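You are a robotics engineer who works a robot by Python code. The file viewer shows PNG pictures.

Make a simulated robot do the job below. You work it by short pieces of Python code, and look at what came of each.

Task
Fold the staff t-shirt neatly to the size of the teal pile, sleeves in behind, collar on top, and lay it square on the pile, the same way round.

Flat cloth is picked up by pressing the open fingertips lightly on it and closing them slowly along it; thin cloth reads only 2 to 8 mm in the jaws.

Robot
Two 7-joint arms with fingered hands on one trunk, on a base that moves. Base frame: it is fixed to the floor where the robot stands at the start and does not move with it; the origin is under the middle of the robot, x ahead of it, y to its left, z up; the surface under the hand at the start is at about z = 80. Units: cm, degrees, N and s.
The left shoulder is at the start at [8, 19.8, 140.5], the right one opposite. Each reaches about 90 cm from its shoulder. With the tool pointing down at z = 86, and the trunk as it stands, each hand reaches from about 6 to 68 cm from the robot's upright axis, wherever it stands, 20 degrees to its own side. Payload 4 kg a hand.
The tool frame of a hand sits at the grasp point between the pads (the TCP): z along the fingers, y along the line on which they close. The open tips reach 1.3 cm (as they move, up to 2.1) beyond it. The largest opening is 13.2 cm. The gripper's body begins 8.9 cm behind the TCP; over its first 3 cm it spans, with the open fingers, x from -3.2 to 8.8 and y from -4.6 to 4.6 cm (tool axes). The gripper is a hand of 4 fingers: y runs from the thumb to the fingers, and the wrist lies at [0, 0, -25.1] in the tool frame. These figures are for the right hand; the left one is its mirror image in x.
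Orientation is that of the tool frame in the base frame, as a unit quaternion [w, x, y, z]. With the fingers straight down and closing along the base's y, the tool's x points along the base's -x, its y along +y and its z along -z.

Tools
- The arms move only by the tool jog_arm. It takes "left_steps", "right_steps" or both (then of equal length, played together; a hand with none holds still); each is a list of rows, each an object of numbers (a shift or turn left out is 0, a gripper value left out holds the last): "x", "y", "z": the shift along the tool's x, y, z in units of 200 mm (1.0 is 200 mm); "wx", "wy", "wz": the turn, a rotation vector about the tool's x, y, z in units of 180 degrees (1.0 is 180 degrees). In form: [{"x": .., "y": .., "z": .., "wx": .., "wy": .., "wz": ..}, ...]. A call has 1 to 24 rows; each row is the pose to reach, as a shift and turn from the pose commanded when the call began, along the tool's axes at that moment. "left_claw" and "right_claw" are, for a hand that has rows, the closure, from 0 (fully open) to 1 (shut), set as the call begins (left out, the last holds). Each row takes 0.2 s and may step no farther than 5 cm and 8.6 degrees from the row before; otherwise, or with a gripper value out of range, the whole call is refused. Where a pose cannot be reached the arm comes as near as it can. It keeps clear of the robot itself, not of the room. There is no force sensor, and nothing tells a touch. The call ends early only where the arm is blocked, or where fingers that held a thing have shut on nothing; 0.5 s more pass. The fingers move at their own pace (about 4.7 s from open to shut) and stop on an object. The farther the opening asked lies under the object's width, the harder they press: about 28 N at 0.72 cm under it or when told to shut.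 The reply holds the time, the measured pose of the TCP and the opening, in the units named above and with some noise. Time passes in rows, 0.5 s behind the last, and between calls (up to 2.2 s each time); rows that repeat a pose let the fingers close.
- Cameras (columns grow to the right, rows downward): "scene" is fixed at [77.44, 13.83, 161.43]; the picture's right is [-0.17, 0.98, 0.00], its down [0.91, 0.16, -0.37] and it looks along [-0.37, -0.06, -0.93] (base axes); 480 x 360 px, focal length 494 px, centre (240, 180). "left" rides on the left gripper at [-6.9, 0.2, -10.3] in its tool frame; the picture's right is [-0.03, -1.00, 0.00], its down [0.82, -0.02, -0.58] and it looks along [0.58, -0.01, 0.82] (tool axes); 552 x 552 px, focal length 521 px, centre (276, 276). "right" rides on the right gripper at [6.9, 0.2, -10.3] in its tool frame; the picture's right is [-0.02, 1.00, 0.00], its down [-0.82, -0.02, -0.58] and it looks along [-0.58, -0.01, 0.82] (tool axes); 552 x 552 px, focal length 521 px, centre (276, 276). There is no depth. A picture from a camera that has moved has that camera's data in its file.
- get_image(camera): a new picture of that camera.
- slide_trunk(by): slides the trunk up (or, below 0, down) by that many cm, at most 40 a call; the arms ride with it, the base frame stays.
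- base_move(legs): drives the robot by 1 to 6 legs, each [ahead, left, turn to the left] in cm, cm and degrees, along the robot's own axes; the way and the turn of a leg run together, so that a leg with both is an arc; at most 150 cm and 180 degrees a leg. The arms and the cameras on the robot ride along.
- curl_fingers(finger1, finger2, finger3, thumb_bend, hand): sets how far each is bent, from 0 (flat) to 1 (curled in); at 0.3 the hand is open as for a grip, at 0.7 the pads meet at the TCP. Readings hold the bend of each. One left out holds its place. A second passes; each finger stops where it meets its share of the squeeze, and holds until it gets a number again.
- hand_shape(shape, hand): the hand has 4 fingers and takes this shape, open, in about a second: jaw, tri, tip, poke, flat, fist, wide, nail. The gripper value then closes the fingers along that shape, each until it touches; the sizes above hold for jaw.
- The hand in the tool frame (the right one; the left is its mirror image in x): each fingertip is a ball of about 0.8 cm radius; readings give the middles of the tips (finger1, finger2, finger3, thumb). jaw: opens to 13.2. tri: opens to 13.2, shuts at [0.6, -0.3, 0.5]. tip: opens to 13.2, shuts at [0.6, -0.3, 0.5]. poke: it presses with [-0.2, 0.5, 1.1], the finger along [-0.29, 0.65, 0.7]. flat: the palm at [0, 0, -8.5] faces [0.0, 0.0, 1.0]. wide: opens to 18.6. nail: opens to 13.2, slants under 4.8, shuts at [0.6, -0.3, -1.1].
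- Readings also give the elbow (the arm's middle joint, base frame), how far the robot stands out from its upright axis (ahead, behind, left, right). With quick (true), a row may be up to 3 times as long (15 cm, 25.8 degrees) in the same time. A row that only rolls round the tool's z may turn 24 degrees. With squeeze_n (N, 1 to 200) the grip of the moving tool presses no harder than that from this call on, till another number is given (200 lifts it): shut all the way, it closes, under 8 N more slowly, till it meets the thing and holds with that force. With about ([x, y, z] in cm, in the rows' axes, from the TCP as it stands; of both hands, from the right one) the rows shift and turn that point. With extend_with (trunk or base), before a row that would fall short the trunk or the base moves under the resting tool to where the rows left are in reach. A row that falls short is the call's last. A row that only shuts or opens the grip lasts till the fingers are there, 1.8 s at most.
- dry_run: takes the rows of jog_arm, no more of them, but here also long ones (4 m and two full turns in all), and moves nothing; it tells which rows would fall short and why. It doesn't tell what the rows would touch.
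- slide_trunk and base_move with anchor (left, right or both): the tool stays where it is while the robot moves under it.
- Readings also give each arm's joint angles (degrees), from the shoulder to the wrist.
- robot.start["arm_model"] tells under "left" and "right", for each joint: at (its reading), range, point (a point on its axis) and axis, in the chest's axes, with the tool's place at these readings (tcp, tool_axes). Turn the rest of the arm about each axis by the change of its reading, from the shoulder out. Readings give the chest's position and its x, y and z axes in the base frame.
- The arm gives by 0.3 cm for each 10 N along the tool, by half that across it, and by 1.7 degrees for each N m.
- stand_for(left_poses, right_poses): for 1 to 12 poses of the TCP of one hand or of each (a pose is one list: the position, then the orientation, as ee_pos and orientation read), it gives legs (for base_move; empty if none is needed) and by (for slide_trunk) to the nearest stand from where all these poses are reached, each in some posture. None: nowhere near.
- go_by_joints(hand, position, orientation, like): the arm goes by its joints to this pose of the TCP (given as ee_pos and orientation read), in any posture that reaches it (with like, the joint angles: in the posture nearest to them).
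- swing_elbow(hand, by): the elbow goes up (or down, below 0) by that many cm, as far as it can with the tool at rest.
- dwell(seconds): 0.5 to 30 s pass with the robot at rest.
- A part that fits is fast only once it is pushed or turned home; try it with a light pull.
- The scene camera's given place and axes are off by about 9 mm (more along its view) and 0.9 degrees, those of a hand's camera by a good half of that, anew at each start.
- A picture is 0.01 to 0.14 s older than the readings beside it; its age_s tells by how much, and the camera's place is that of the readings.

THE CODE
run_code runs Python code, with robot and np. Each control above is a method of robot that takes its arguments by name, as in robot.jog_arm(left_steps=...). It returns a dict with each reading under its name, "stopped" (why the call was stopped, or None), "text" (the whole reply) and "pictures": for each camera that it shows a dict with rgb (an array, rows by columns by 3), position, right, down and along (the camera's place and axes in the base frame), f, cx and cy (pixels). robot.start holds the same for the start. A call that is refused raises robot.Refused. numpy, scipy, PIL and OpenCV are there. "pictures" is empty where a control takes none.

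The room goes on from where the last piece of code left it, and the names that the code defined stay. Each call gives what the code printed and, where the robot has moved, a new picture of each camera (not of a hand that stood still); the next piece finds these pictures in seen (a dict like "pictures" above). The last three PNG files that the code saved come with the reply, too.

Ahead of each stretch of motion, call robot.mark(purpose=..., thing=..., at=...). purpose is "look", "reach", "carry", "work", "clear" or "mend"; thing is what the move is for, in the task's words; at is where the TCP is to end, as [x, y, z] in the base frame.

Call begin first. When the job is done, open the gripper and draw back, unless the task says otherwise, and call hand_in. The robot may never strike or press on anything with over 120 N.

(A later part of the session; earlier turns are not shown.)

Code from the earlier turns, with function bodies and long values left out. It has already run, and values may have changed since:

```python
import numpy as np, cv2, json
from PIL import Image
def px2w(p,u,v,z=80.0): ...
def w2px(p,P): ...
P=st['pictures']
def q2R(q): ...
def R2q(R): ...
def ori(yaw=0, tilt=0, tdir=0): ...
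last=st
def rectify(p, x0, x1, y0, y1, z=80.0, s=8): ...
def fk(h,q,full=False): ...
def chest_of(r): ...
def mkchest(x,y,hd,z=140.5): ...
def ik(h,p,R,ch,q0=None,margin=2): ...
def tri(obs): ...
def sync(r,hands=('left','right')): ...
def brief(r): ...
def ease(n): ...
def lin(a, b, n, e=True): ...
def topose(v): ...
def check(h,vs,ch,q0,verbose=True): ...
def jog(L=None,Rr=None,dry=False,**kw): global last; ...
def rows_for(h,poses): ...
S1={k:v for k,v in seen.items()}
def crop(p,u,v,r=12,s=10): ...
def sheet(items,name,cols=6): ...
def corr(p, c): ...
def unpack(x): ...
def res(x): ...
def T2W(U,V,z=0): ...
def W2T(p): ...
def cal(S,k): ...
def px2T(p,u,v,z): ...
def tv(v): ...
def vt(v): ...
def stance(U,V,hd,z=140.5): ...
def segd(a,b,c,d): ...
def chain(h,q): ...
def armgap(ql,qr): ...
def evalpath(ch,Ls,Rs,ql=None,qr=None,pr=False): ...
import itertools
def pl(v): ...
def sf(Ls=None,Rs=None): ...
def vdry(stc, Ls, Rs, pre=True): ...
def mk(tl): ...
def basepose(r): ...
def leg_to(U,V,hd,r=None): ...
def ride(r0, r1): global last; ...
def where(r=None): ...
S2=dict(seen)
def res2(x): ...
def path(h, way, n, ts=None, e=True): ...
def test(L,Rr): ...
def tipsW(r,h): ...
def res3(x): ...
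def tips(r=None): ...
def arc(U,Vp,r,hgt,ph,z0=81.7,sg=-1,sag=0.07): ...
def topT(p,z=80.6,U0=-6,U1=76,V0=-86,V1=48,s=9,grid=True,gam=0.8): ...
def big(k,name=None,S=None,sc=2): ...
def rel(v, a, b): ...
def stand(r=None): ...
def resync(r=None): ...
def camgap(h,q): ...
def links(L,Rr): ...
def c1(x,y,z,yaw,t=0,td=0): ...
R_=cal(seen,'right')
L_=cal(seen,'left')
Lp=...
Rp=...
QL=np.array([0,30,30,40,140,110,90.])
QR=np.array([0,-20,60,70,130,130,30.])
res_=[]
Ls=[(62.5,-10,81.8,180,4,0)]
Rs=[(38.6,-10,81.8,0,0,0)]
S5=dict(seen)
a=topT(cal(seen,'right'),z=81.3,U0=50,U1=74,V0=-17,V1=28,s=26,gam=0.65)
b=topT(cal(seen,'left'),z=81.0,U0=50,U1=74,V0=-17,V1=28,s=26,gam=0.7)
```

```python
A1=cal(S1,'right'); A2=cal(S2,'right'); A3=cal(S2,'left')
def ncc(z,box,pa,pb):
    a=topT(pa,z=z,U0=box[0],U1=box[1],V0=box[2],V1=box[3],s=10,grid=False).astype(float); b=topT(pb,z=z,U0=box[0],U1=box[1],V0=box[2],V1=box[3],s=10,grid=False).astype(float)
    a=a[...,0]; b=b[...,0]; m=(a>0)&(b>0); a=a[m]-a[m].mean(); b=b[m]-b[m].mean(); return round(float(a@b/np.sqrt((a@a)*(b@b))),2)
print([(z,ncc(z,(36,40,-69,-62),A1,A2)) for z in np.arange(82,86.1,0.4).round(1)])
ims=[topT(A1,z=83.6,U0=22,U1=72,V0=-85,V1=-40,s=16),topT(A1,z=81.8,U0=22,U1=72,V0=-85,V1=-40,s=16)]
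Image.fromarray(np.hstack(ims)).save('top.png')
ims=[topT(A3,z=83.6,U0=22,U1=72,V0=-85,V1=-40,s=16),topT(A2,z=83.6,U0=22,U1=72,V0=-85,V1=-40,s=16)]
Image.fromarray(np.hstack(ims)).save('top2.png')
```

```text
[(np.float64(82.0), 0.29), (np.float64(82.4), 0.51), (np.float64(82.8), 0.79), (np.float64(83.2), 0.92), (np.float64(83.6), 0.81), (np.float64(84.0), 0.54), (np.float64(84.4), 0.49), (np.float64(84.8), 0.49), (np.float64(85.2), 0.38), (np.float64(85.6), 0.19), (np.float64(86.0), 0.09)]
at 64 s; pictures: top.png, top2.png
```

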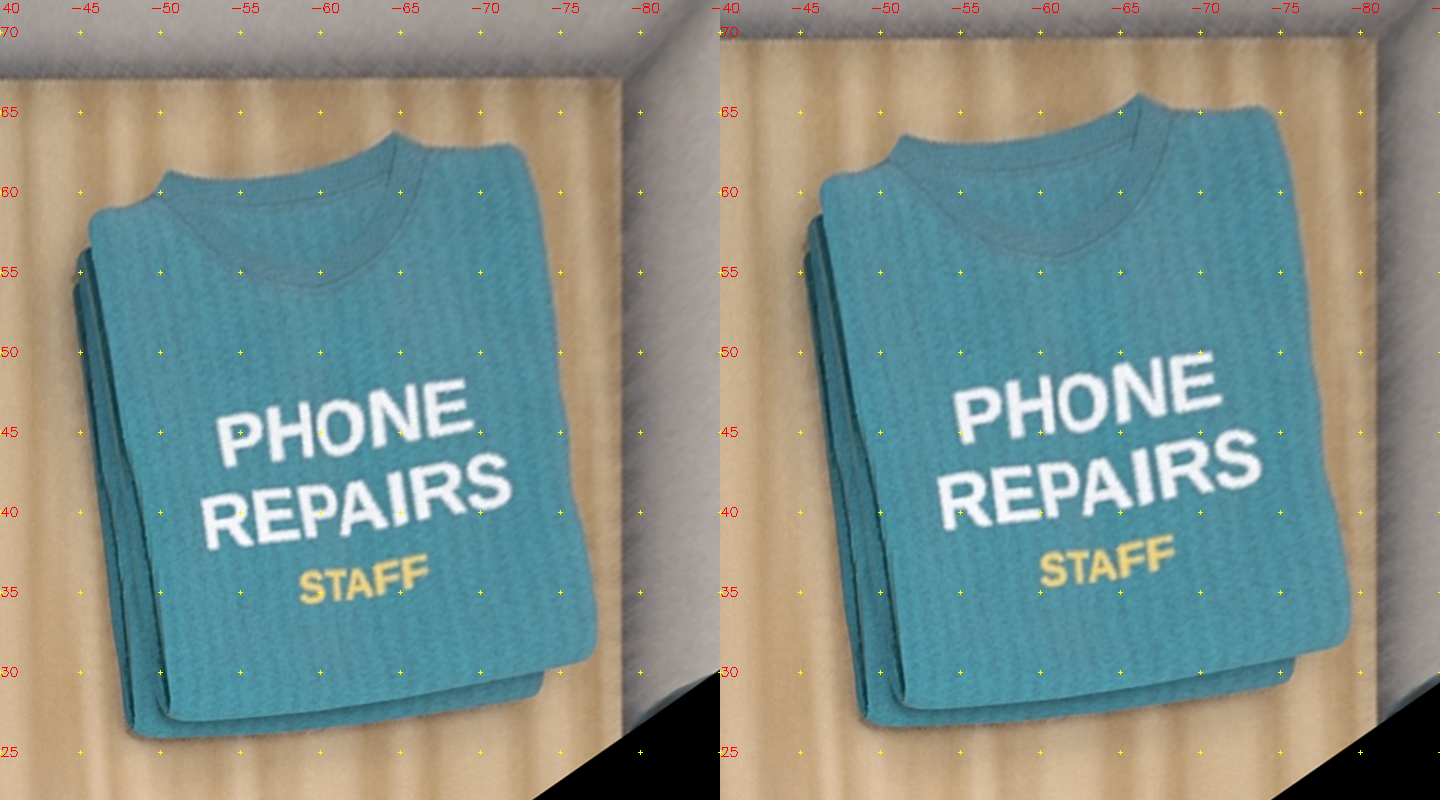

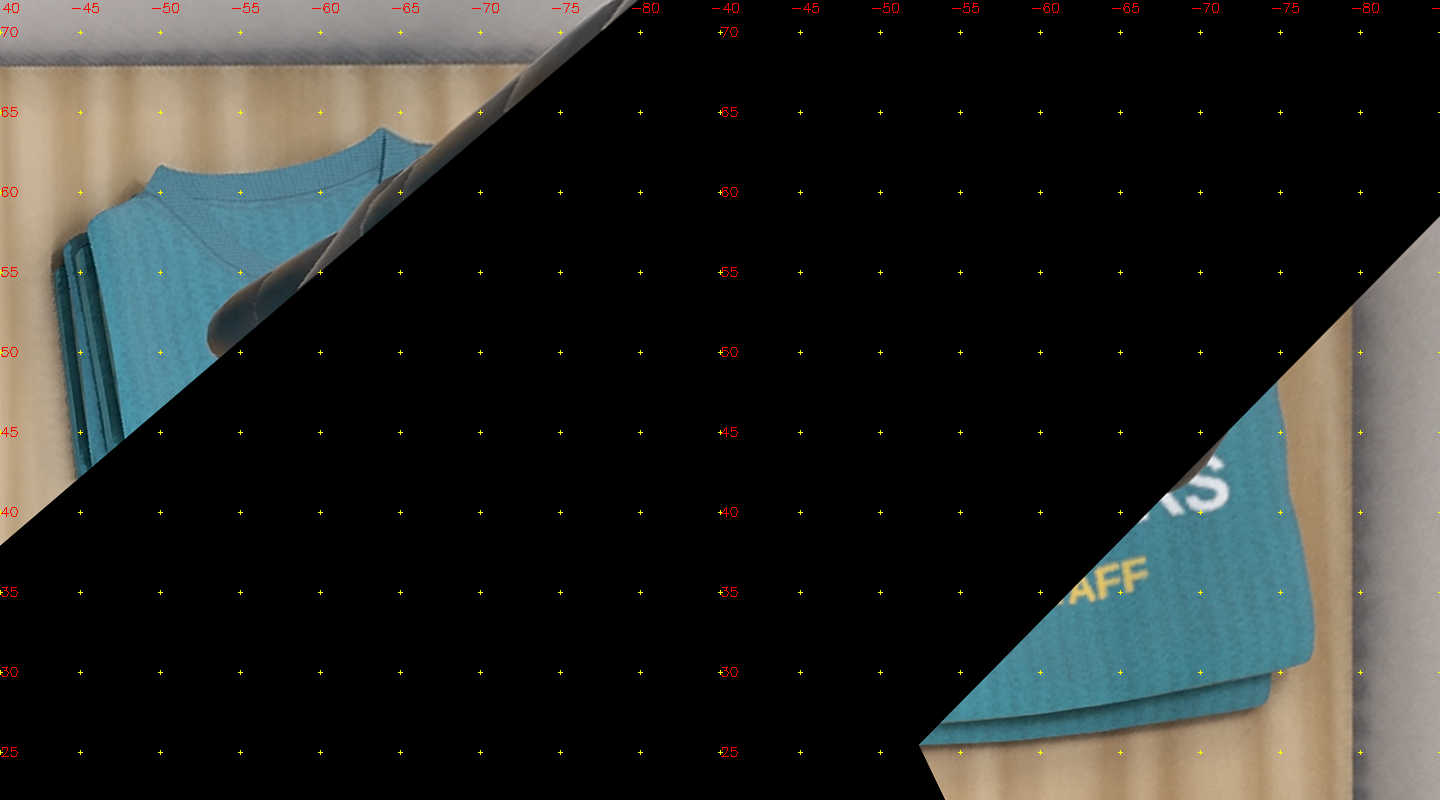

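```python
PO=np.array([28.5,-63.7]); PA=8.0
def PL(a,b): c,s_=np.cos(np.radians(PA)),np.sin(np.radians(PA)); return (PO[0]+a*c-b*s_,PO[1]+a*s_+b*c)
def lean(f,l): return (float(np.hypot(f,l)),float(np.degrees(np.arctan2(l,f))))
# column: vertical edges seen by the scene camera from two stands
def colline(p,r,uv):
    c,C=chest_of(r); o=C.T@(np.array(p['position'])-c); d=C.T@(px2w(p,*uv,60)-np.array(p['position'])); return o[:2],d[:2]
Image.fromarray(np.vstack([cv2.resize(P['scene']['rgb'][:120,160:360],None,fx=5,fy=5,interpolation=cv2.INTER_CUBIC),cv2.resize(S5['scene']['rgb'][:120,160:360],None,fx=5,fy=5,interpolation=cv2.INTER_CUBIC)])).save('col.png')
res_=[]
Ls=[(65.6,-10.4,82.2,180,*lean(6,12)),(65.6,-8.6,82.2,180,*lean(6,12))]; Rs=[(38.4,-11.4,82,0,*lean(8,8)),(38.4,-9.6,82,0,*lean(8,8))]
for hd,U in ((-20,-5.5),(-30,-7.8),(-40,-10)):
  for V,z in itertools.product((-2,1,4,7),(116,120,124)):
    e=evalpath(stance(U,V,hd,z),Ls,Rs,QL,QR); res_.append(((U,V,hd,z),tuple(float(a) for a in e)))
res_.sort(key=lambda a:(a[1][0]+a[1][1])*3-a[1][2]); [print(a) for a in res_[:12]]
```

```text
((-7.8, 4, -30, 120), (0.0, 0.0, 13.4))
((-7.8, 4, -30, 116), (0.0, 0.0, 13.1))
((-10, 7, -40, 116), (0.0, 0.0, 13.1))
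((-5.5, 1, -20, 116), (0.0, 0.0, 13.0))
((-5.5, 1, -20, 120), (0.1, 0.0, 13.3))
((-10, 7, -40, 120), (0.1, 0.0, 13.3))
((-7.8, 1, -30, 124), (0.0, 0.0, 12.7))
((-10, 4, -40, 124), (0.0, 0.0, 12.6))
((-5.5, -2, -20, 124), (0.0, 0.0, 12.5))
((-7.8, 1, -30, 120), (0.0, 0.0, 12.2))
((-10, 4, -40, 120), (0.0, 0.0, 12.2))
((-5.5, -2, -20, 120), (0.0, 0.0, 12.1))
at 64 s; pictures: col.png
```

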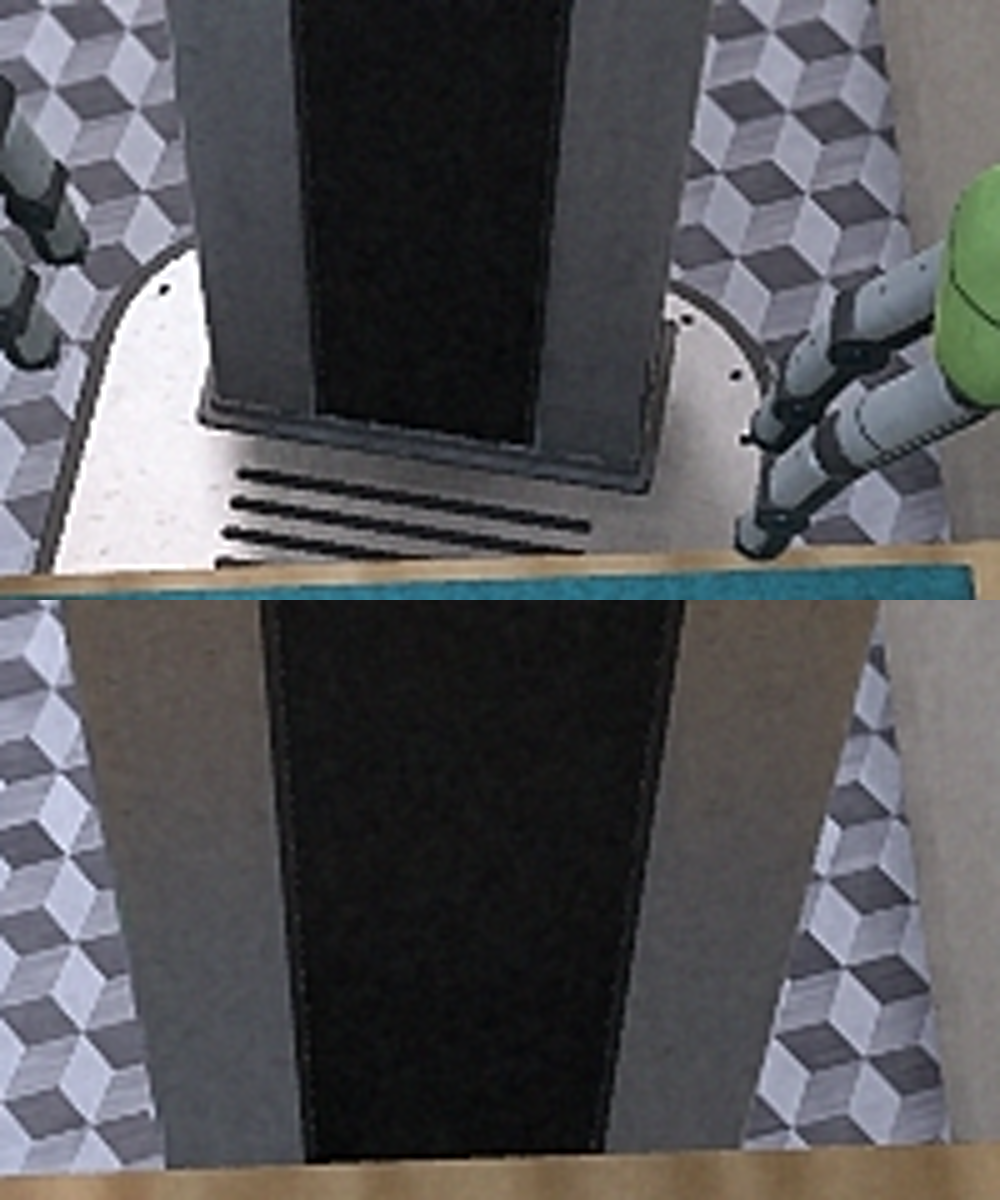

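```python
robot.mark(purpose='reach',thing='corners of the folded right edge of the staff t-shirt',at=T2W(38.4,-11.4,82).round(1).tolist())
r0=last; r=robot.base_move(legs=[leg_to(-7.4,2.8,-30)]); ride(r0,r); where()
if not r['stopped']:
    Lp=path('left',[(64.6,-10.4,93,180,*lean(7,10))],18)
    Rp=path('right',[(37.5,-11.4,93,0,*lean(9,8))],18)
    links(Lp,Rp)
    if test(Lp,Rp):
        r=jog(Lp,Rp,left_claw=0.585,right_claw=0.655)
        if r['stopped']: resync()
        where()
        if not r['stopped']:
            r0=last; r=robot.slide_trunk(by=-6); ride(r0,r); where()
```

```text
t 65.6 stand [-7.2  2.8] -29.7 z 129.06 stopped None
left [ 58.7  -18.04  90.07] cmd [ 58.7  -18.04  90.07  64.91   9.   -29.09] oerr 0.1 w 3.22 q [-5.3, 30.2, 38.3, 34.7, 140.7, 115.3, -28.5]
right [ 43.18 -44.89  90.11] cmd [ 43.18 -44.89  90.11  56.91   9.   -29.09] oerr 0.2 w 3.25 q [-3.4, 28.6, 40.9, 33.5, 141.5, 114.9, -31.4]
left link end [[16.5, 19.0], [16.9, 19.0], [17.4, 19.0], [18.0, 19.1], [18.6, 19.2], [19.2, 19.3], [19.8, 19.4], [20.3, 19.4], [20.7, 19.5]]
right link end [[15.5, -19.2], [14.2, -19.1], [12.7, -19.0], [11.2, -19.0], [9.9, -19.2], [8.9, -19.4], [8.2, -19.6], [7.9, -19.8], [7.8, -19.8]]
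left max step 0.7 8.0; right max step 2.36 4.1; ik 0.0 0.0 gap 13.7
every row is in reach
t 70.3 stand [-7.3  2.8] -29.7 z 129.06 stopped None
left [ 64.36 -10.42  93.05] cmd [ 64.6  -10.4   93.   180.    12.21  55.01] oerr 0.1 w 5.42 q [-0.9, 49.9, 17.2, 34.8, 123.6, 125.3, 74.0]
right [ 37.47 -11.39  93.05] cmd [ 37.5  -11.4   93.     0.    12.04  41.63] oerr 0.1 w 4.62 q [-34.2, 0.0, 54.1, 66.6, 131.4, 143.2, 41.3]
t 71.7 stand [-7.3  2.8] -29.7 z 123.3 stopped None
left [ 64.46 -10.47  87.23] cmd [ 64.46 -10.47  87.23 179.99  12.21  55.  ] oerr 0.1 w 5.42 q [-0.9, 50.5, 16.1, 35.4, 123.6, 125.2, 74.2]
right [ 37.45 -11.37  87.07] cmd [ 3.745e+01 -1.137e+01  8.707e+01 -1.000e-02  1.204e+01  4.163e+01] oerr 0.1 w 4.62 q [-34.2, -0.2, 54.1, 66.5, 131.9, 142.4, 41.9]
at 72 s; pictures: scene, right, left
```

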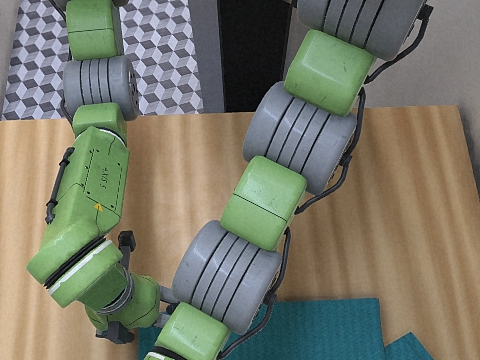

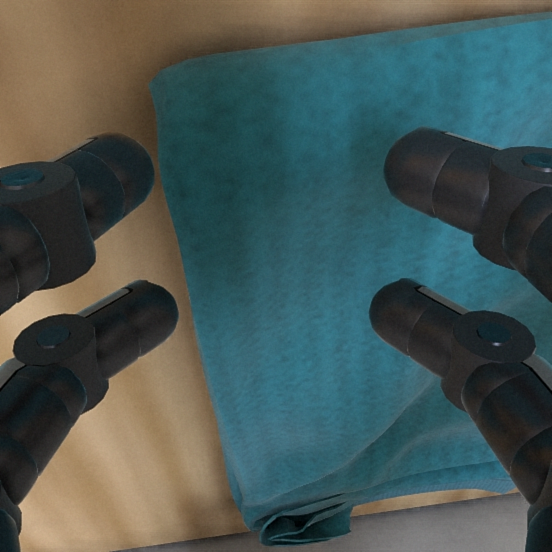

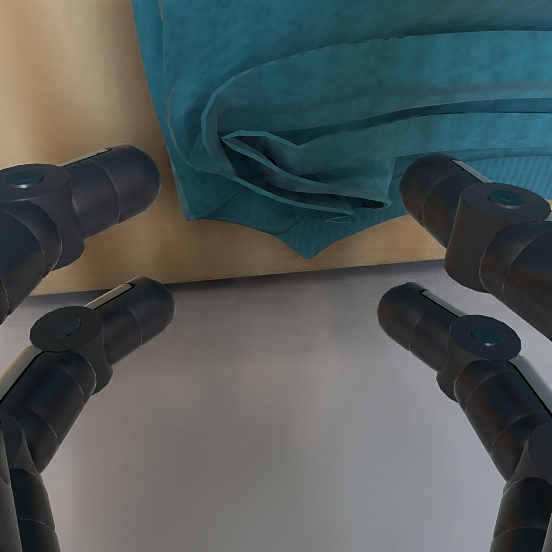

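```python
S6=dict(seen); R_=cal(seen,'right'); L_=cal(seen,'left')
big('right',sc=2.4); big('left',sc=2.4)
for z in (80.7,81.3): print(z,'near corner',[px2T(R_,u,v,z).tolist() for u,v in [(150,85),(160,68),(190,57),(552,13),(160,180),(190,300),(232,490),(250,528)]])
print('far',[px2T(L_,u,v,80.7).tolist() for u,v in [(132,0),(155,110),(187,219),(308,258)]])
print('curl',W2T(tri([(L_,(222,138)),(cal(S5,'right'),(251,135))])[0]).round(1),W2T(tri([(L_,(391,203)),(cal(S5,'right'),(197,265))])[0]).round(1))
print('corner',W2T(tri([(L_,(187,219)),(cal(S5,'right'),(137,75))])[0]).round(1))
a=topT(R_,z=81.2,U0=30,U1=72,V0=-20,V1=5,s=26,gam=0.65); b=topT(L_,z=81.2,U0=30,U1=72,V0=-20,V1=5,s=26,gam=0.65); Image.fromarray(np.hstack([a,b])).save('top.png')
```

```text
80.7 near corner [[36.3, -14.0, 80.7], [35.8, -13.6, 80.7], [35.5, -12.8, 80.7], [34.9, -2.5, 80.7], [39.4, -14.2, 80.7], [45.1, -13.9, 80.7], [63.0, -13.3, 80.7], [69.8, -12.4, 80.7]]
81.3 near corner [[36.0, -13.9, 81.3], [35.6, -13.6, 81.3], [35.3, -12.8, 81.3], [34.7, -2.9, 81.3], [39.0, -14.1, 81.3], [44.5, -13.9, 81.3], [61.6, -13.3, 81.3], [68.1, -12.4, 81.3]]
far [[60.5, -13.5, 80.7], [63.6, -13.3, 80.7], [67.9, -12.6, 80.7], [70.3, -7.9, 80.7]]
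curl [ 63.2 -11.3  83.6] [66.4 -5.7 82.8]
corner [ 68.1 -12.6  80.6]
at 72 s; pictures: right_big.png, left_big.png, top.png
```

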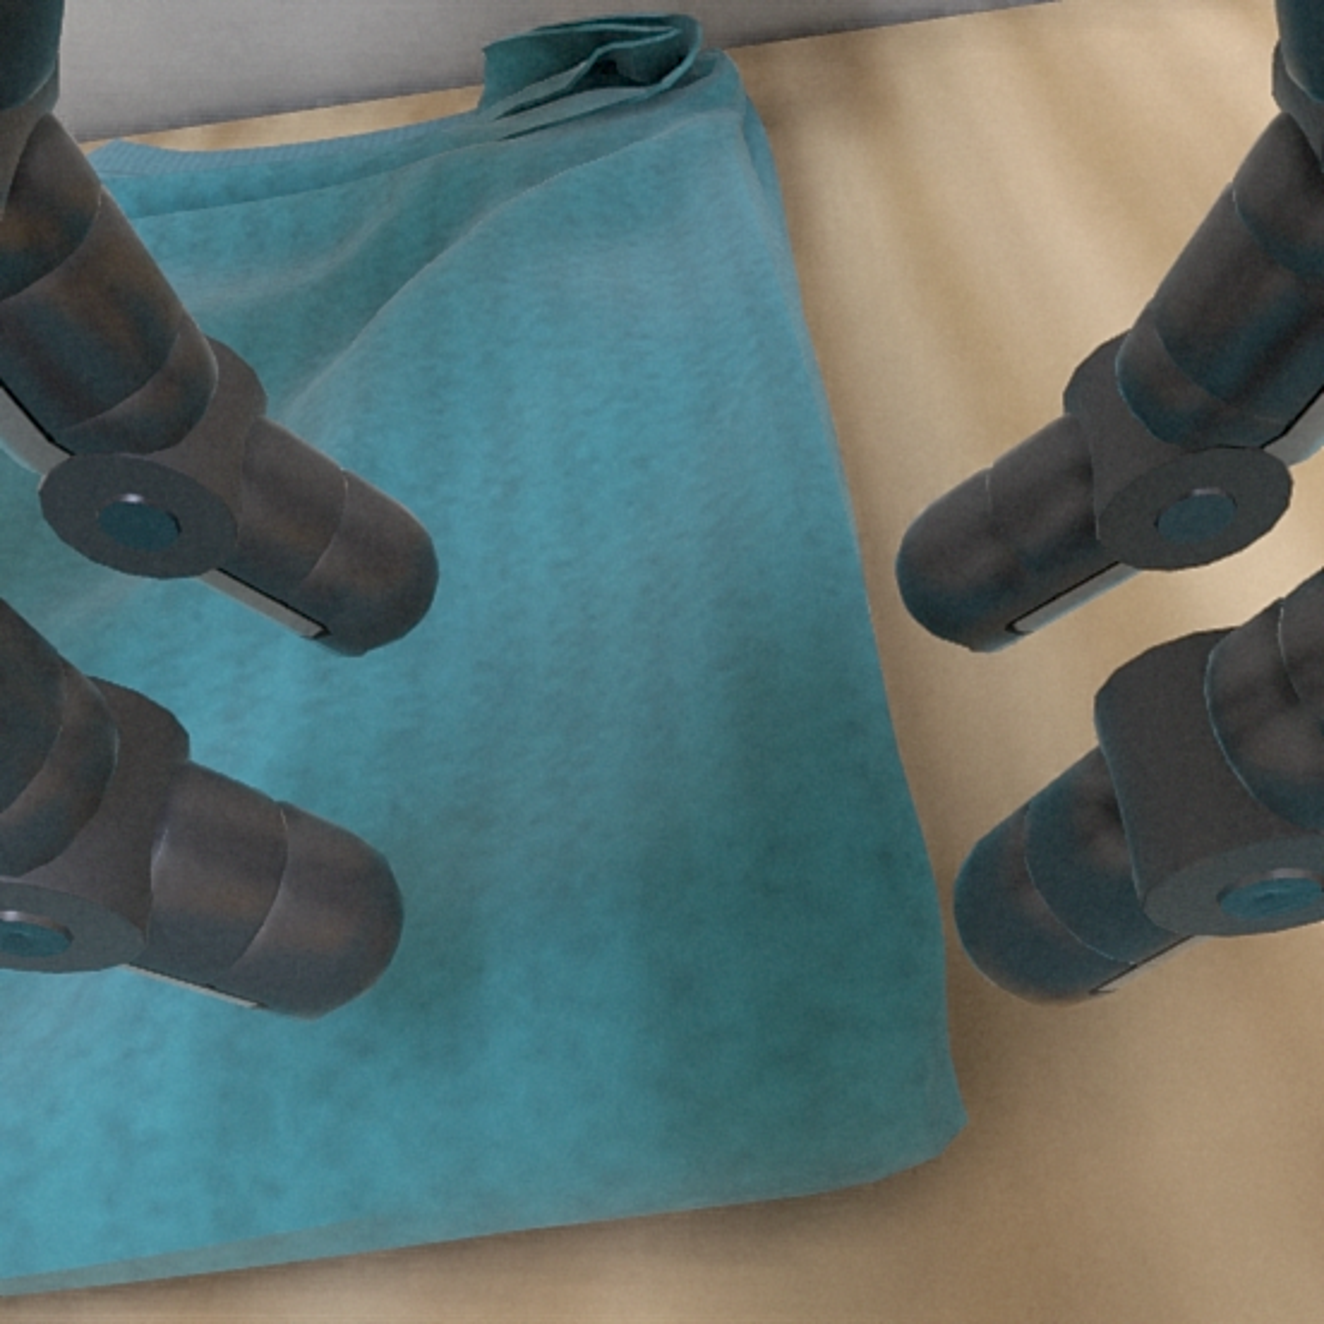

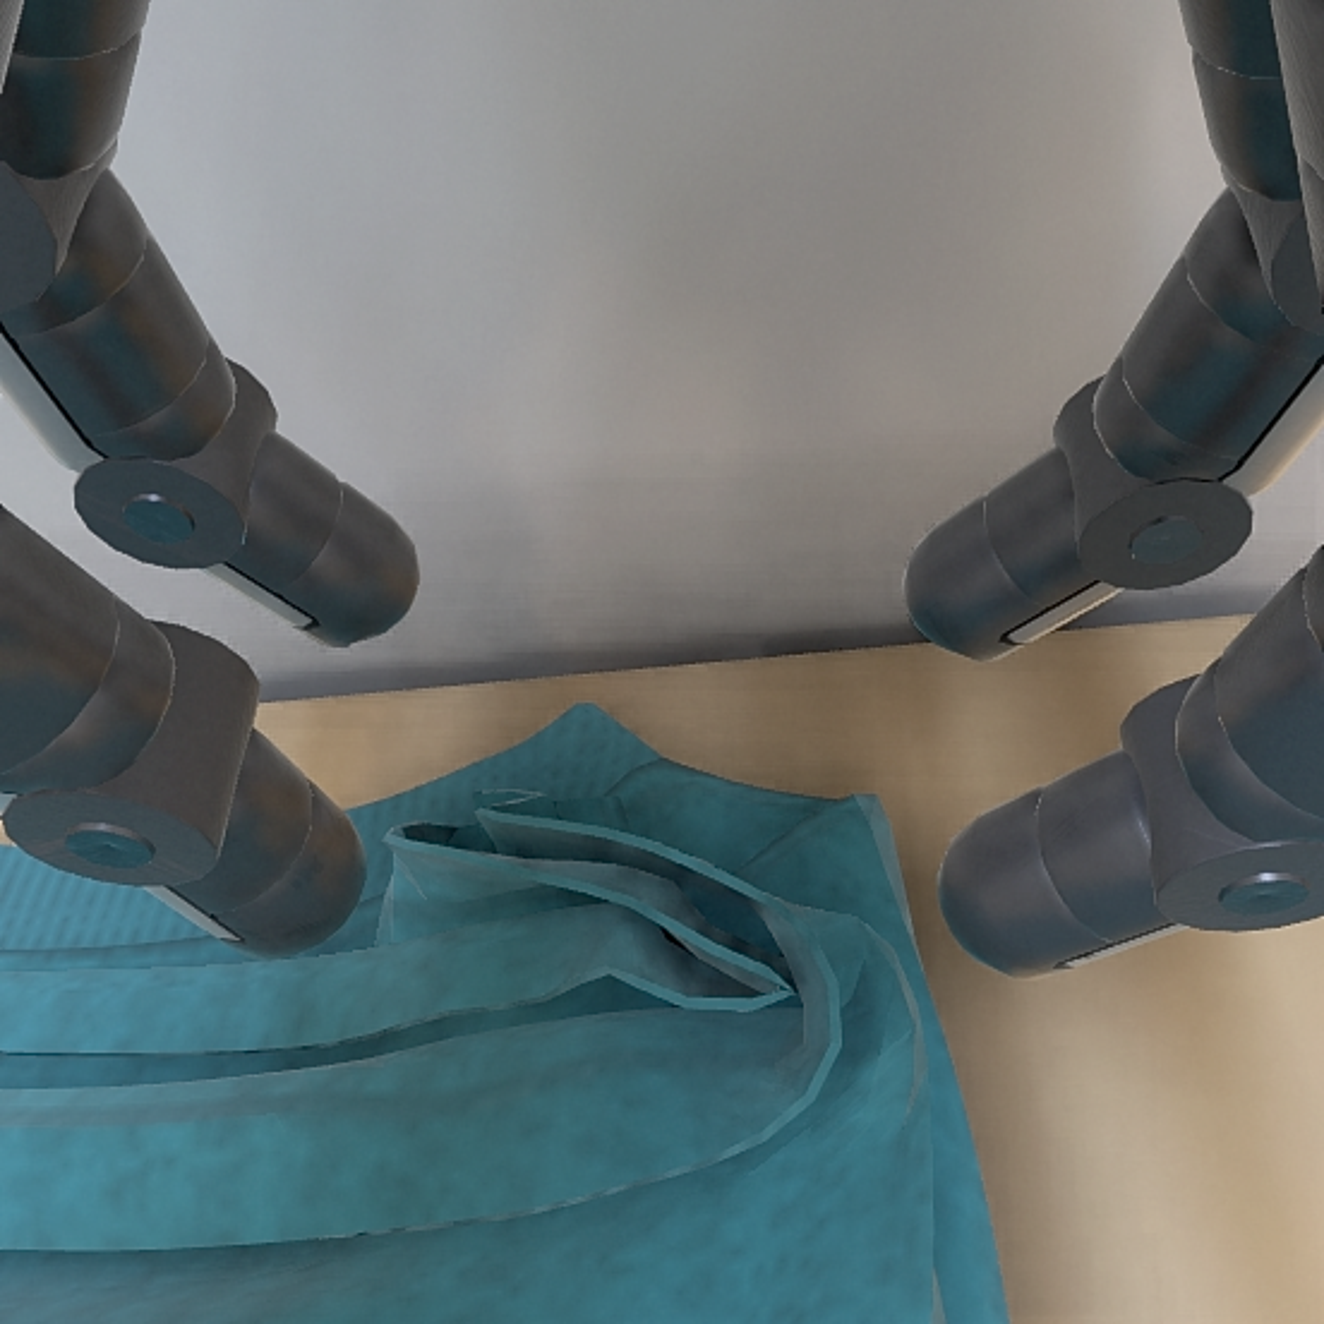

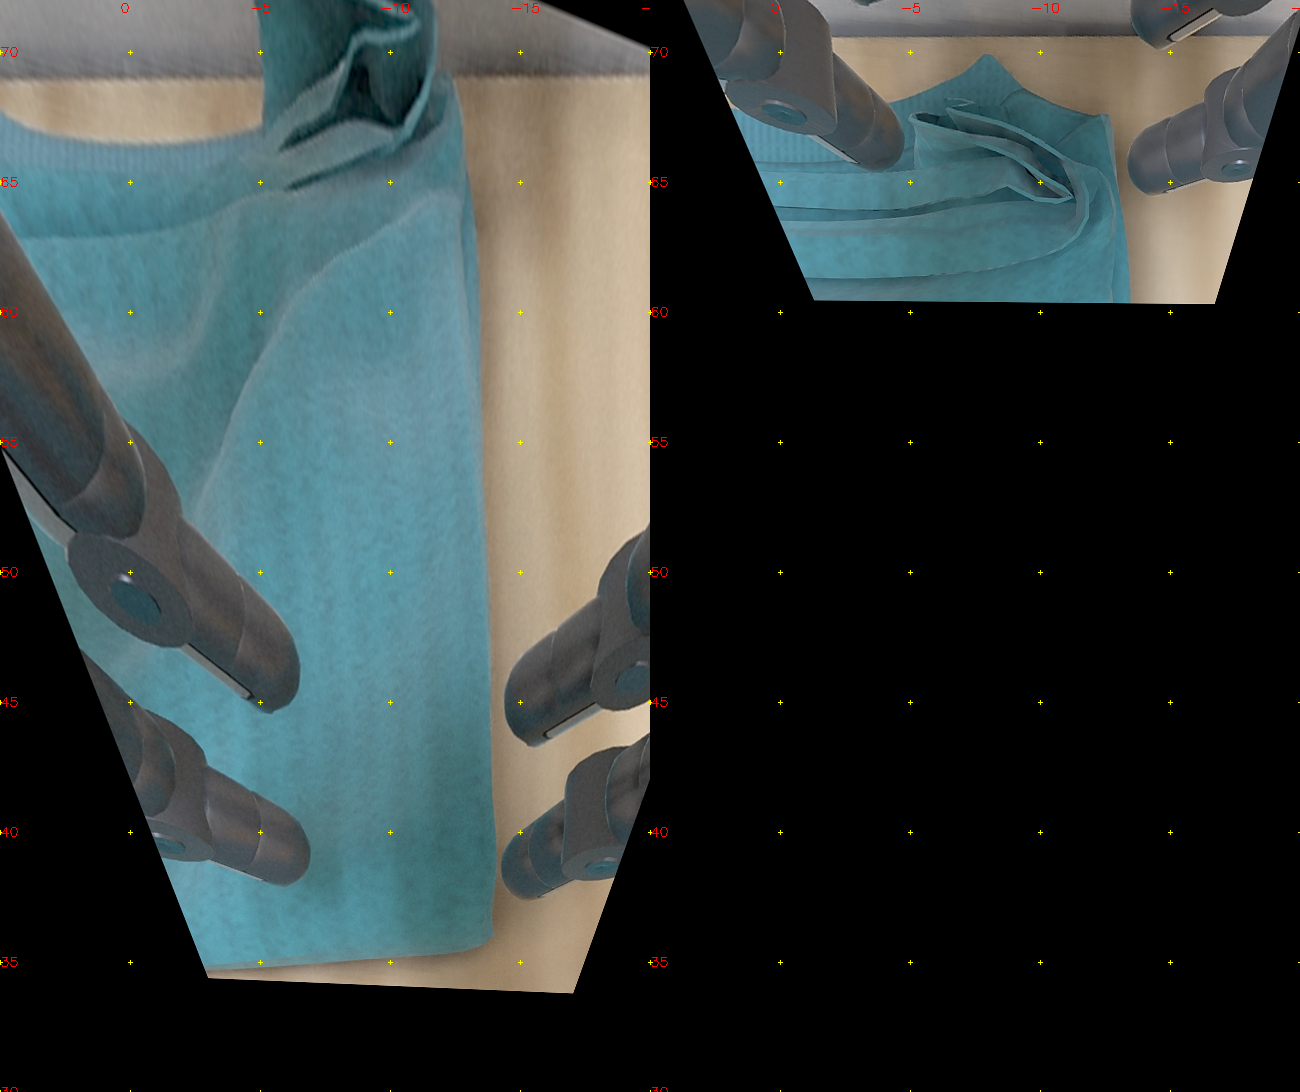

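```python
robot.mark(purpose='work',thing='stroke the curled hem corner flat and set the fingers at the right edge',at=T2W(65.6,-12,82.6).round(1).tolist())
Lp=path('left',[(60.3,-12,85.3,180,*lean(6,10)),(59,-12.4,82.8,180,*lean(5,10)),(62,-12.4,82.6,180,*lean(5,10)),(65.8,-12.3,82.6,180,*lean(6,10))],17,ts=[0.24,0.42,0.68,1],e=False)
Rp=path('right',[(38.7,-11.8,83,0,*lean(7,7)),(38.7,-11.8,81.85,0,*lean(6,7)),(38.7,-11.8,81.85,0,*lean(6,7))],17,ts=[0.28,0.47,1],e=False)
if test(Lp,Rp):
    r=jog(Lp,Rp)
    if r['stopped']: resync()
    where(); tips()
```

```text
left max step 1.42 0.4; right max step 1.18 0.6; ik 0.51 0.0 gap 10.1
every row is in reach
t 76.1 stand [-7.3  2.8] -29.7 z 122.64 stopped None
left [ 65.72 -12.14  82.53] cmd [ 65.8  -12.3   82.6  180.    11.66  59.04] oerr 0.4 w 5.42 q [-1.5, 74.0, -8.8, 18.6, 136.8, 101.1, 91.6]
right [ 38.72 -11.81  82.09] cmd [ 38.7  -11.8   81.85   0.     9.22  49.4 ] oerr 0.4 w 4.62 q [-33.9, 4.7, 48.2, 59.7, 137.0, 134.4, 46.9]
left tips tool [[-1.84, 3.45, 0.5], [1.73, 3.56, 0.5], [1.76, -3.46, 0.46], [-1.77, -3.47, 0.56]] 
   table [[63.99, -15.44, 81.24], [67.55, -15.56, 81.59], [67.46, -8.66, 82.87], [63.96, -8.62, 82.41]] bend [0.54, 0.54, 0.54, 0.54]
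right tips tool [[1.85, 3.03, 0.52], [-1.83, 3.02, 0.53], [-1.83, -3.08, 0.59], [1.83, -3.14, 0.52]] 
   table [[36.93, -8.71, 81.76], [40.59, -8.77, 82.13], [40.6, -14.81, 81.31], [36.95, -14.83, 81.0]] bend [0.56, 0.56, 0.56, 0.56]
at 76 s; pictures: scene, right, left
```

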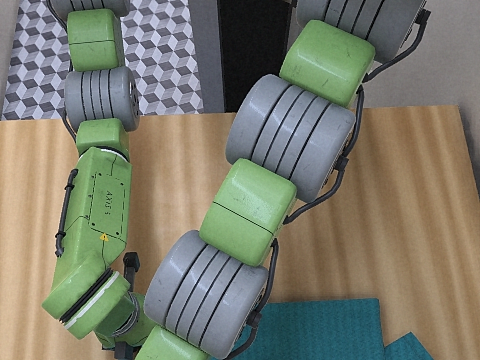

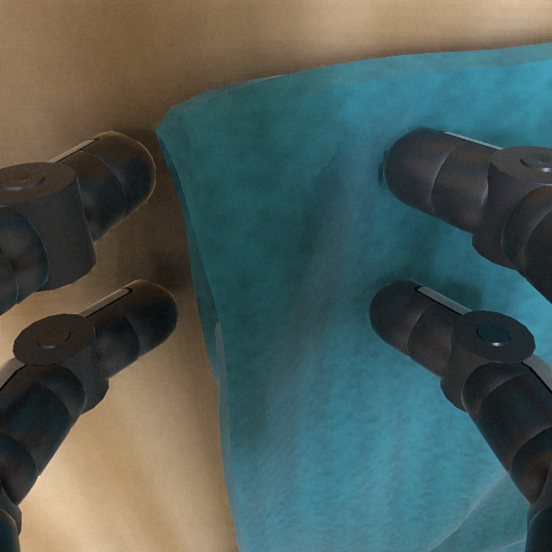

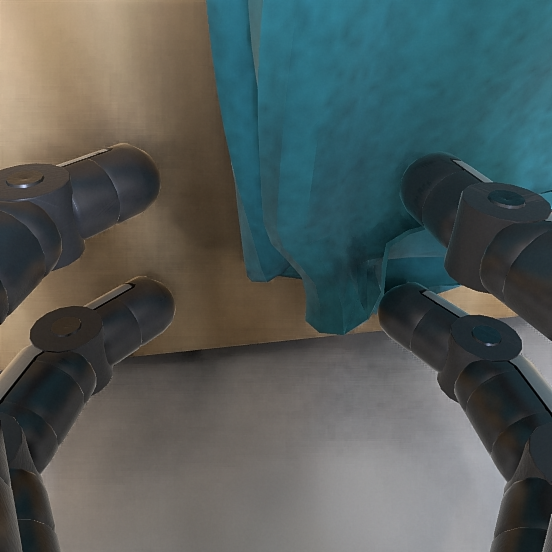

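```python
S7=dict(seen); R_=cal(seen,'right'); L_=cal(seen,'left')
big('right',sc=2); big('left',sc=2.4)
print('near',[px2T(R_,u,v,81).tolist() for u,v in [(157,128),(175,108),(220,88),(552,43),(185,220),(198,325),(220,400),(238,550)]])
print('far A',[px2T(L_,u,v,80.7).tolist() for u,v in [(207,0),(235,190),(250,281)]],'B',[px2T(L_,u,v,81.5).tolist() for u,v in [(250,0),(265,230),(305,280),(307,320),(340,335),(380,305),(552,195)]])
print(armgap(last['left_joint angles'],last['right_joint angles']))
```

```text
near [[36.1, -13.9, 81.0], [35.7, -13.5, 81.0], [35.4, -12.6, 81.0], [34.9, -6.2, 81.0], [38.3, -13.6, 81.0], [41.6, -13.7, 81.0], [45.0, -13.4, 81.0], [56.2, -13.6, 81.0]]
far A [[60.5, -13.5, 80.7], [64.9, -12.9, 80.7], [68.0, -12.5, 80.7]] B [[60.3, -12.7, 81.5], [65.6, -12.3, 81.5], [67.4, -11.1, 81.5], [69.1, -10.9, 81.5], [69.9, -9.8, 81.5], [68.7, -8.7, 81.5], [65.1, -4.5, 81.5]]
13.800649733082237
at 76 s; pictures: right_big.png, left_big.png
```

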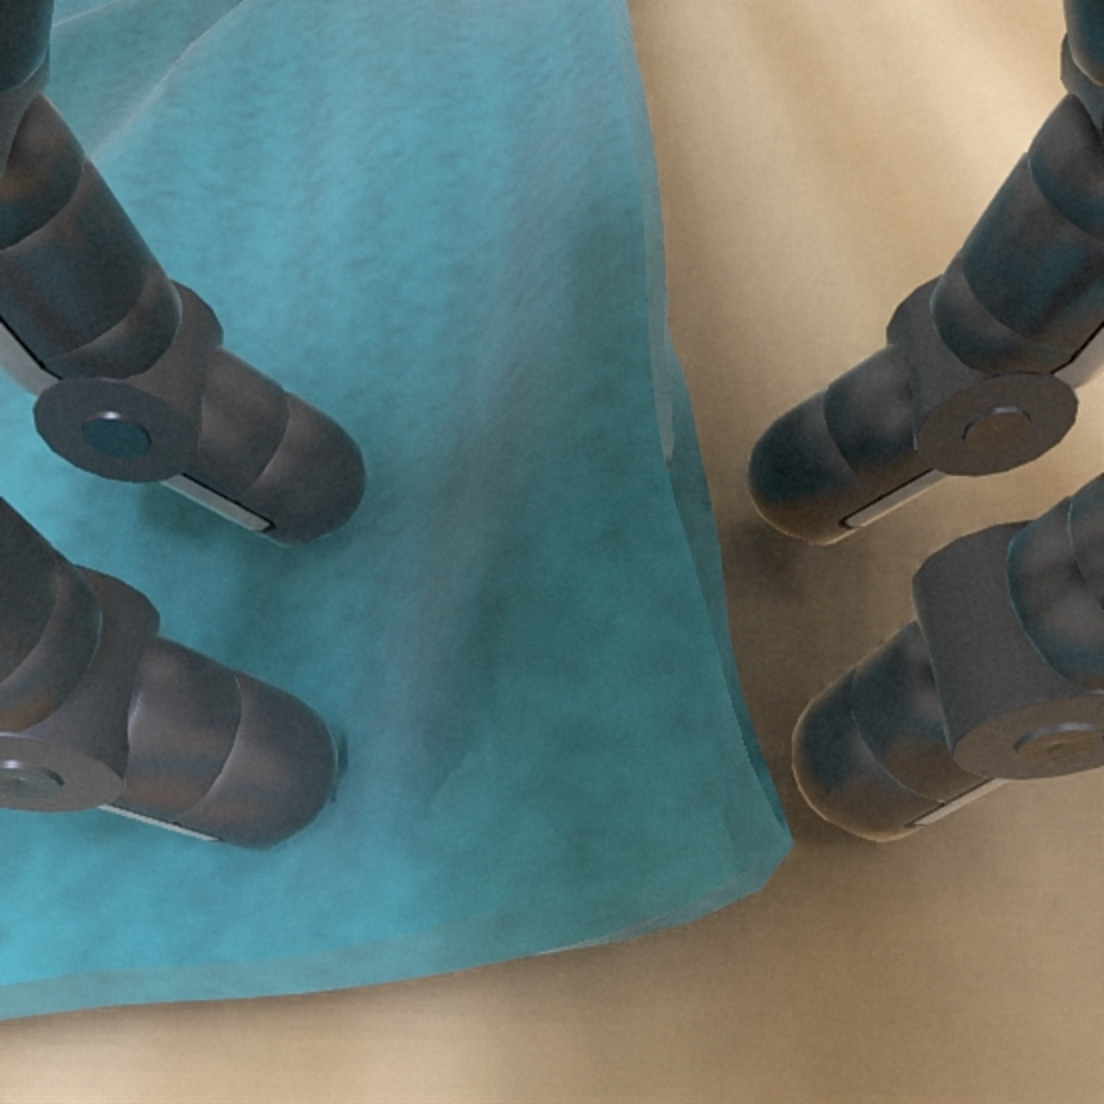

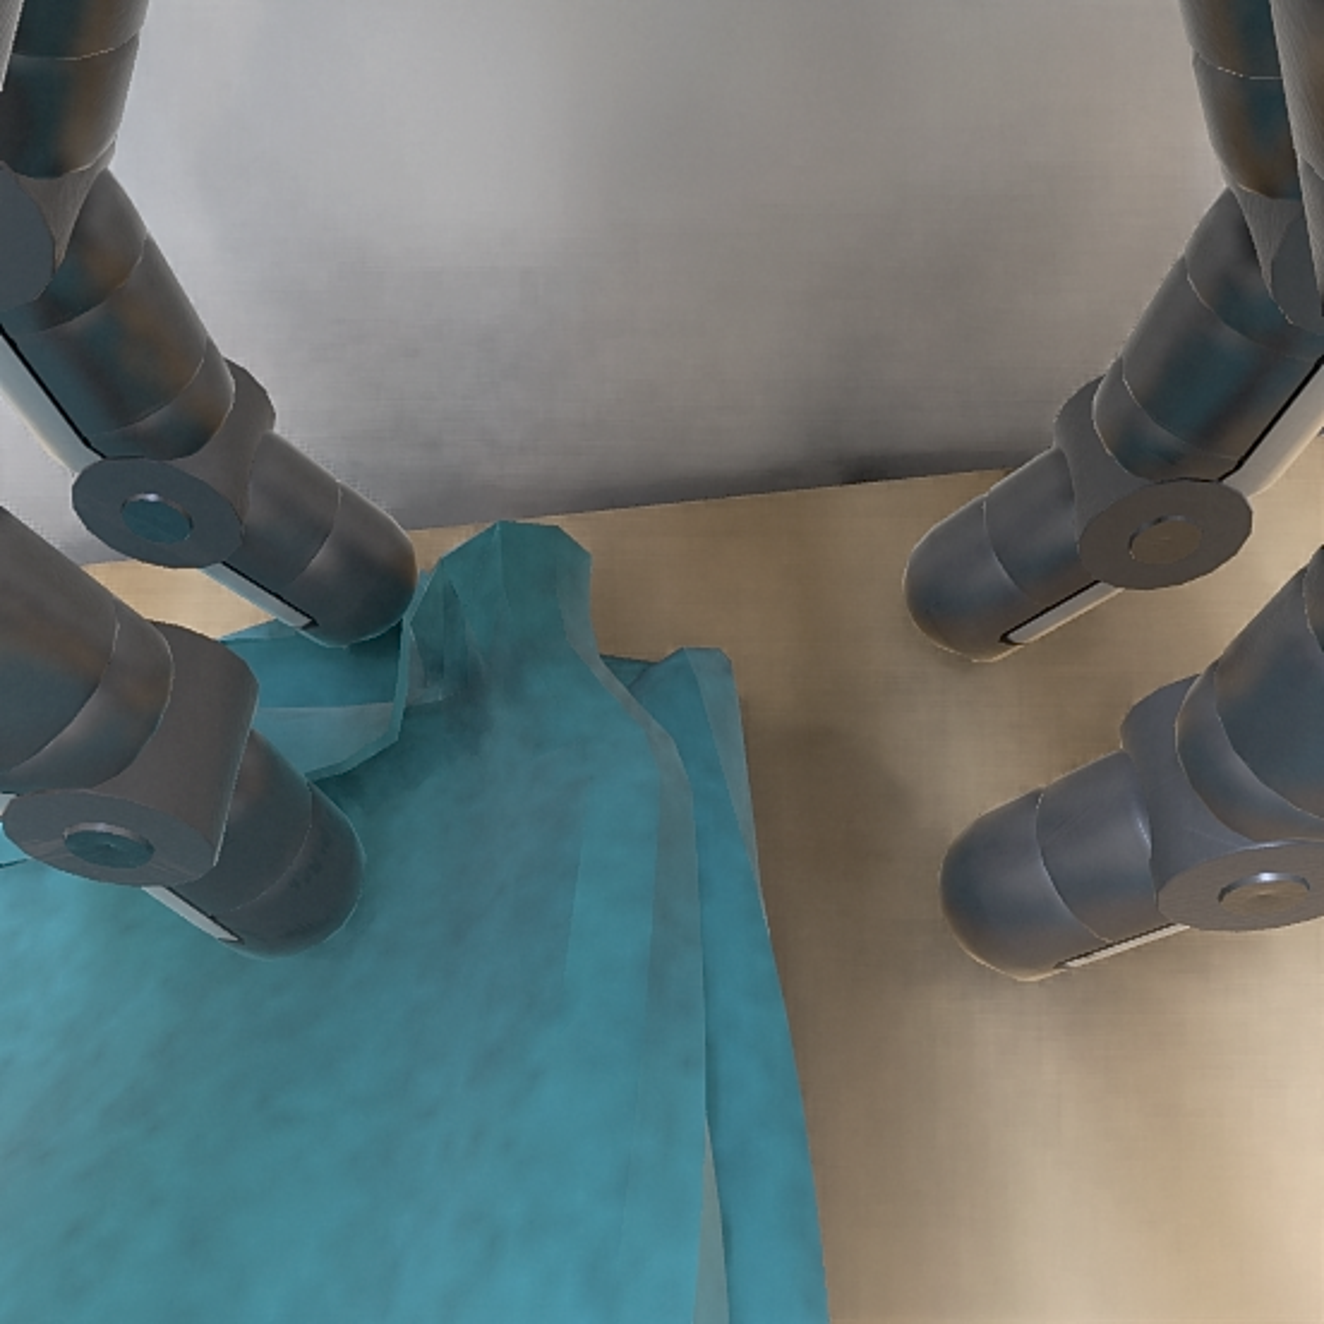

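```python
robot.mark(purpose='reach',thing='far corner of the folded right edge',at=T2W(65.3,-10.6,81.9).round(1).tolist())
Lp=path('left',[(65.5,-11.6,82.9,180,*lean(5.5,10)),(65.3,-10.65,82.7,180,*lean(5,9.5)),(65.3,-10.6,81.85,180,*lean(4.5,9))],6,ts=[0.33,0.62,1],e=False)
if test(Lp,None):
    r=jog(Lp,None)
    if r['stopped']: resync()
    where(); tips()
```

```text
left max step 0.67 0.4; ik 0.0 0 gap 13.7
every row is in reach
t 77.7 stand [-7.4  2.8] -29.7 z 123.02 stopped None
left [ 65.18 -10.44  82.13] cmd [ 65.3  -10.6   81.85 180.    10.06  63.43] oerr 0.9 w 5.42 q [0.2, 63.9, -5.2, 32.5, 133.3, 111.6, 83.7]
right [ 38.68 -11.8   82.12] cmd [ 38.7  -11.8   81.85   0.     9.22  49.4 ] oerr 0.4 w 4.56 q [-33.9, 4.8, 47.5, 59.8, 137.5, 133.6, 47.4]
left tips tool [[-1.84, 3.45, 0.5], [1.73, 3.56, 0.5], [1.76, -3.46, 0.46], [-1.77, -3.47, 0.56]] 
   table [[63.46, -13.78, 80.94], [67.02, -13.86, 81.23], [66.9, -6.94, 82.37], [63.39, -6.94, 81.97]] bend [0.54, 0.54, 0.54, 0.54]
right tips tool [[1.85, 3.03, 0.52], [-1.83, 3.02, 0.53], [-1.83, -3.08, 0.59], [1.83, -3.14, 0.52]] 
   table [[36.89, -8.7, 81.79], [40.55, -8.76, 82.16], [40.56, -14.8, 81.34], [36.91, -14.83, 81.03]] bend [0.56, 0.56, 0.56, 0.56]
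at 78 s; pictures: scene, left
```

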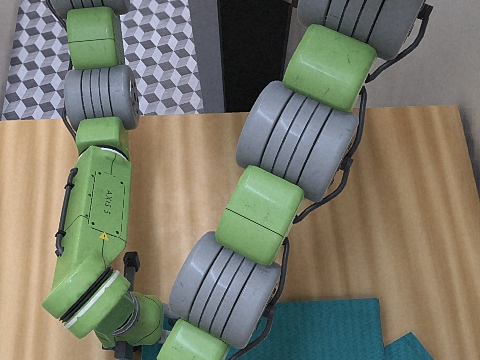

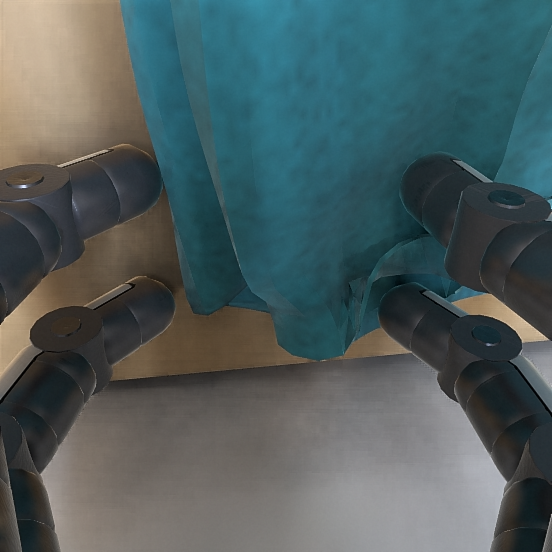

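```python
robot.mark(purpose='work',thing='pinch the folded right edge of the staff t-shirt',at=T2W(38.7,-9.9,81.85).round(1).tolist())
Lp=path('left',[(65.3,-8.4,81.85,180,*lean(4.5,15))],8,e=False); Lp+=[Lp[-1]]*2
Rp=path('right',[(38.7,-9.9,81.8,0,*lean(5,12))],7,e=False); Rp+=[Rp[-1]]*3
if test(Lp,Rp):
    r=jog(Lp,Rp,left_claw=1.0,right_claw=1.0)
    if r['stopped']: resync()
    where(); tips()
    G={k:robot.get_image(camera=k)['pictures'][k] for k in ('left','right')}; big('left',S=G); big('right',S=G)
```

```text
left max step 0.27 0.7; right max step 0.27 0.7; ik 0.0 0.0 gap 14.1
every row is in reach
t 80.2 stand [-7.5  2.8] -29.7 z 123.01 stopped None
left [65.14 -8.31 82.2 ] cmd [ 65.3   -8.4   81.85 180.    15.66  73.3 ] oerr 0.9 w 0.4 q [0.0, 68.2, -7.6, 26.4, 128.9, 110.7, 85.0]
right [38.67 -9.88 82.21] cmd [38.7  -9.9  81.8   0.   13.   67.38] oerr 0.5 w 0.0 q [-33.5, 5.9, 45.7, 60.4, 143.2, 133.1, 49.0]
left tips tool [[-1.83, 1.99, 0.55], [1.79, 1.31, 0.69], [1.86, -0.85, 0.67], [-1.81, -1.35, 0.55]] 
   table [[63.41, -10.1, 81.01], [67.01, -9.39, 81.33], [67.03, -7.31, 81.92], [63.35, -6.87, 81.88]] bend [0.62, 0.66, 0.69, 0.68]
right tips tool [[1.76, 1.34, 0.49], [-1.8, 1.34, 0.46], [-1.76, -0.52, 0.52], [1.79, -0.51, 0.56]] 
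   table [[36.96, -8.44, 81.86], [40.5, -8.5, 82.21], [40.47, -10.31, 81.76], [36.94, -10.23, 81.39]] bend [0.67, 0.67, 0.71, 0.7]
at 81 s; pictures: scene, right, left, left_big.png, right_big.png
```

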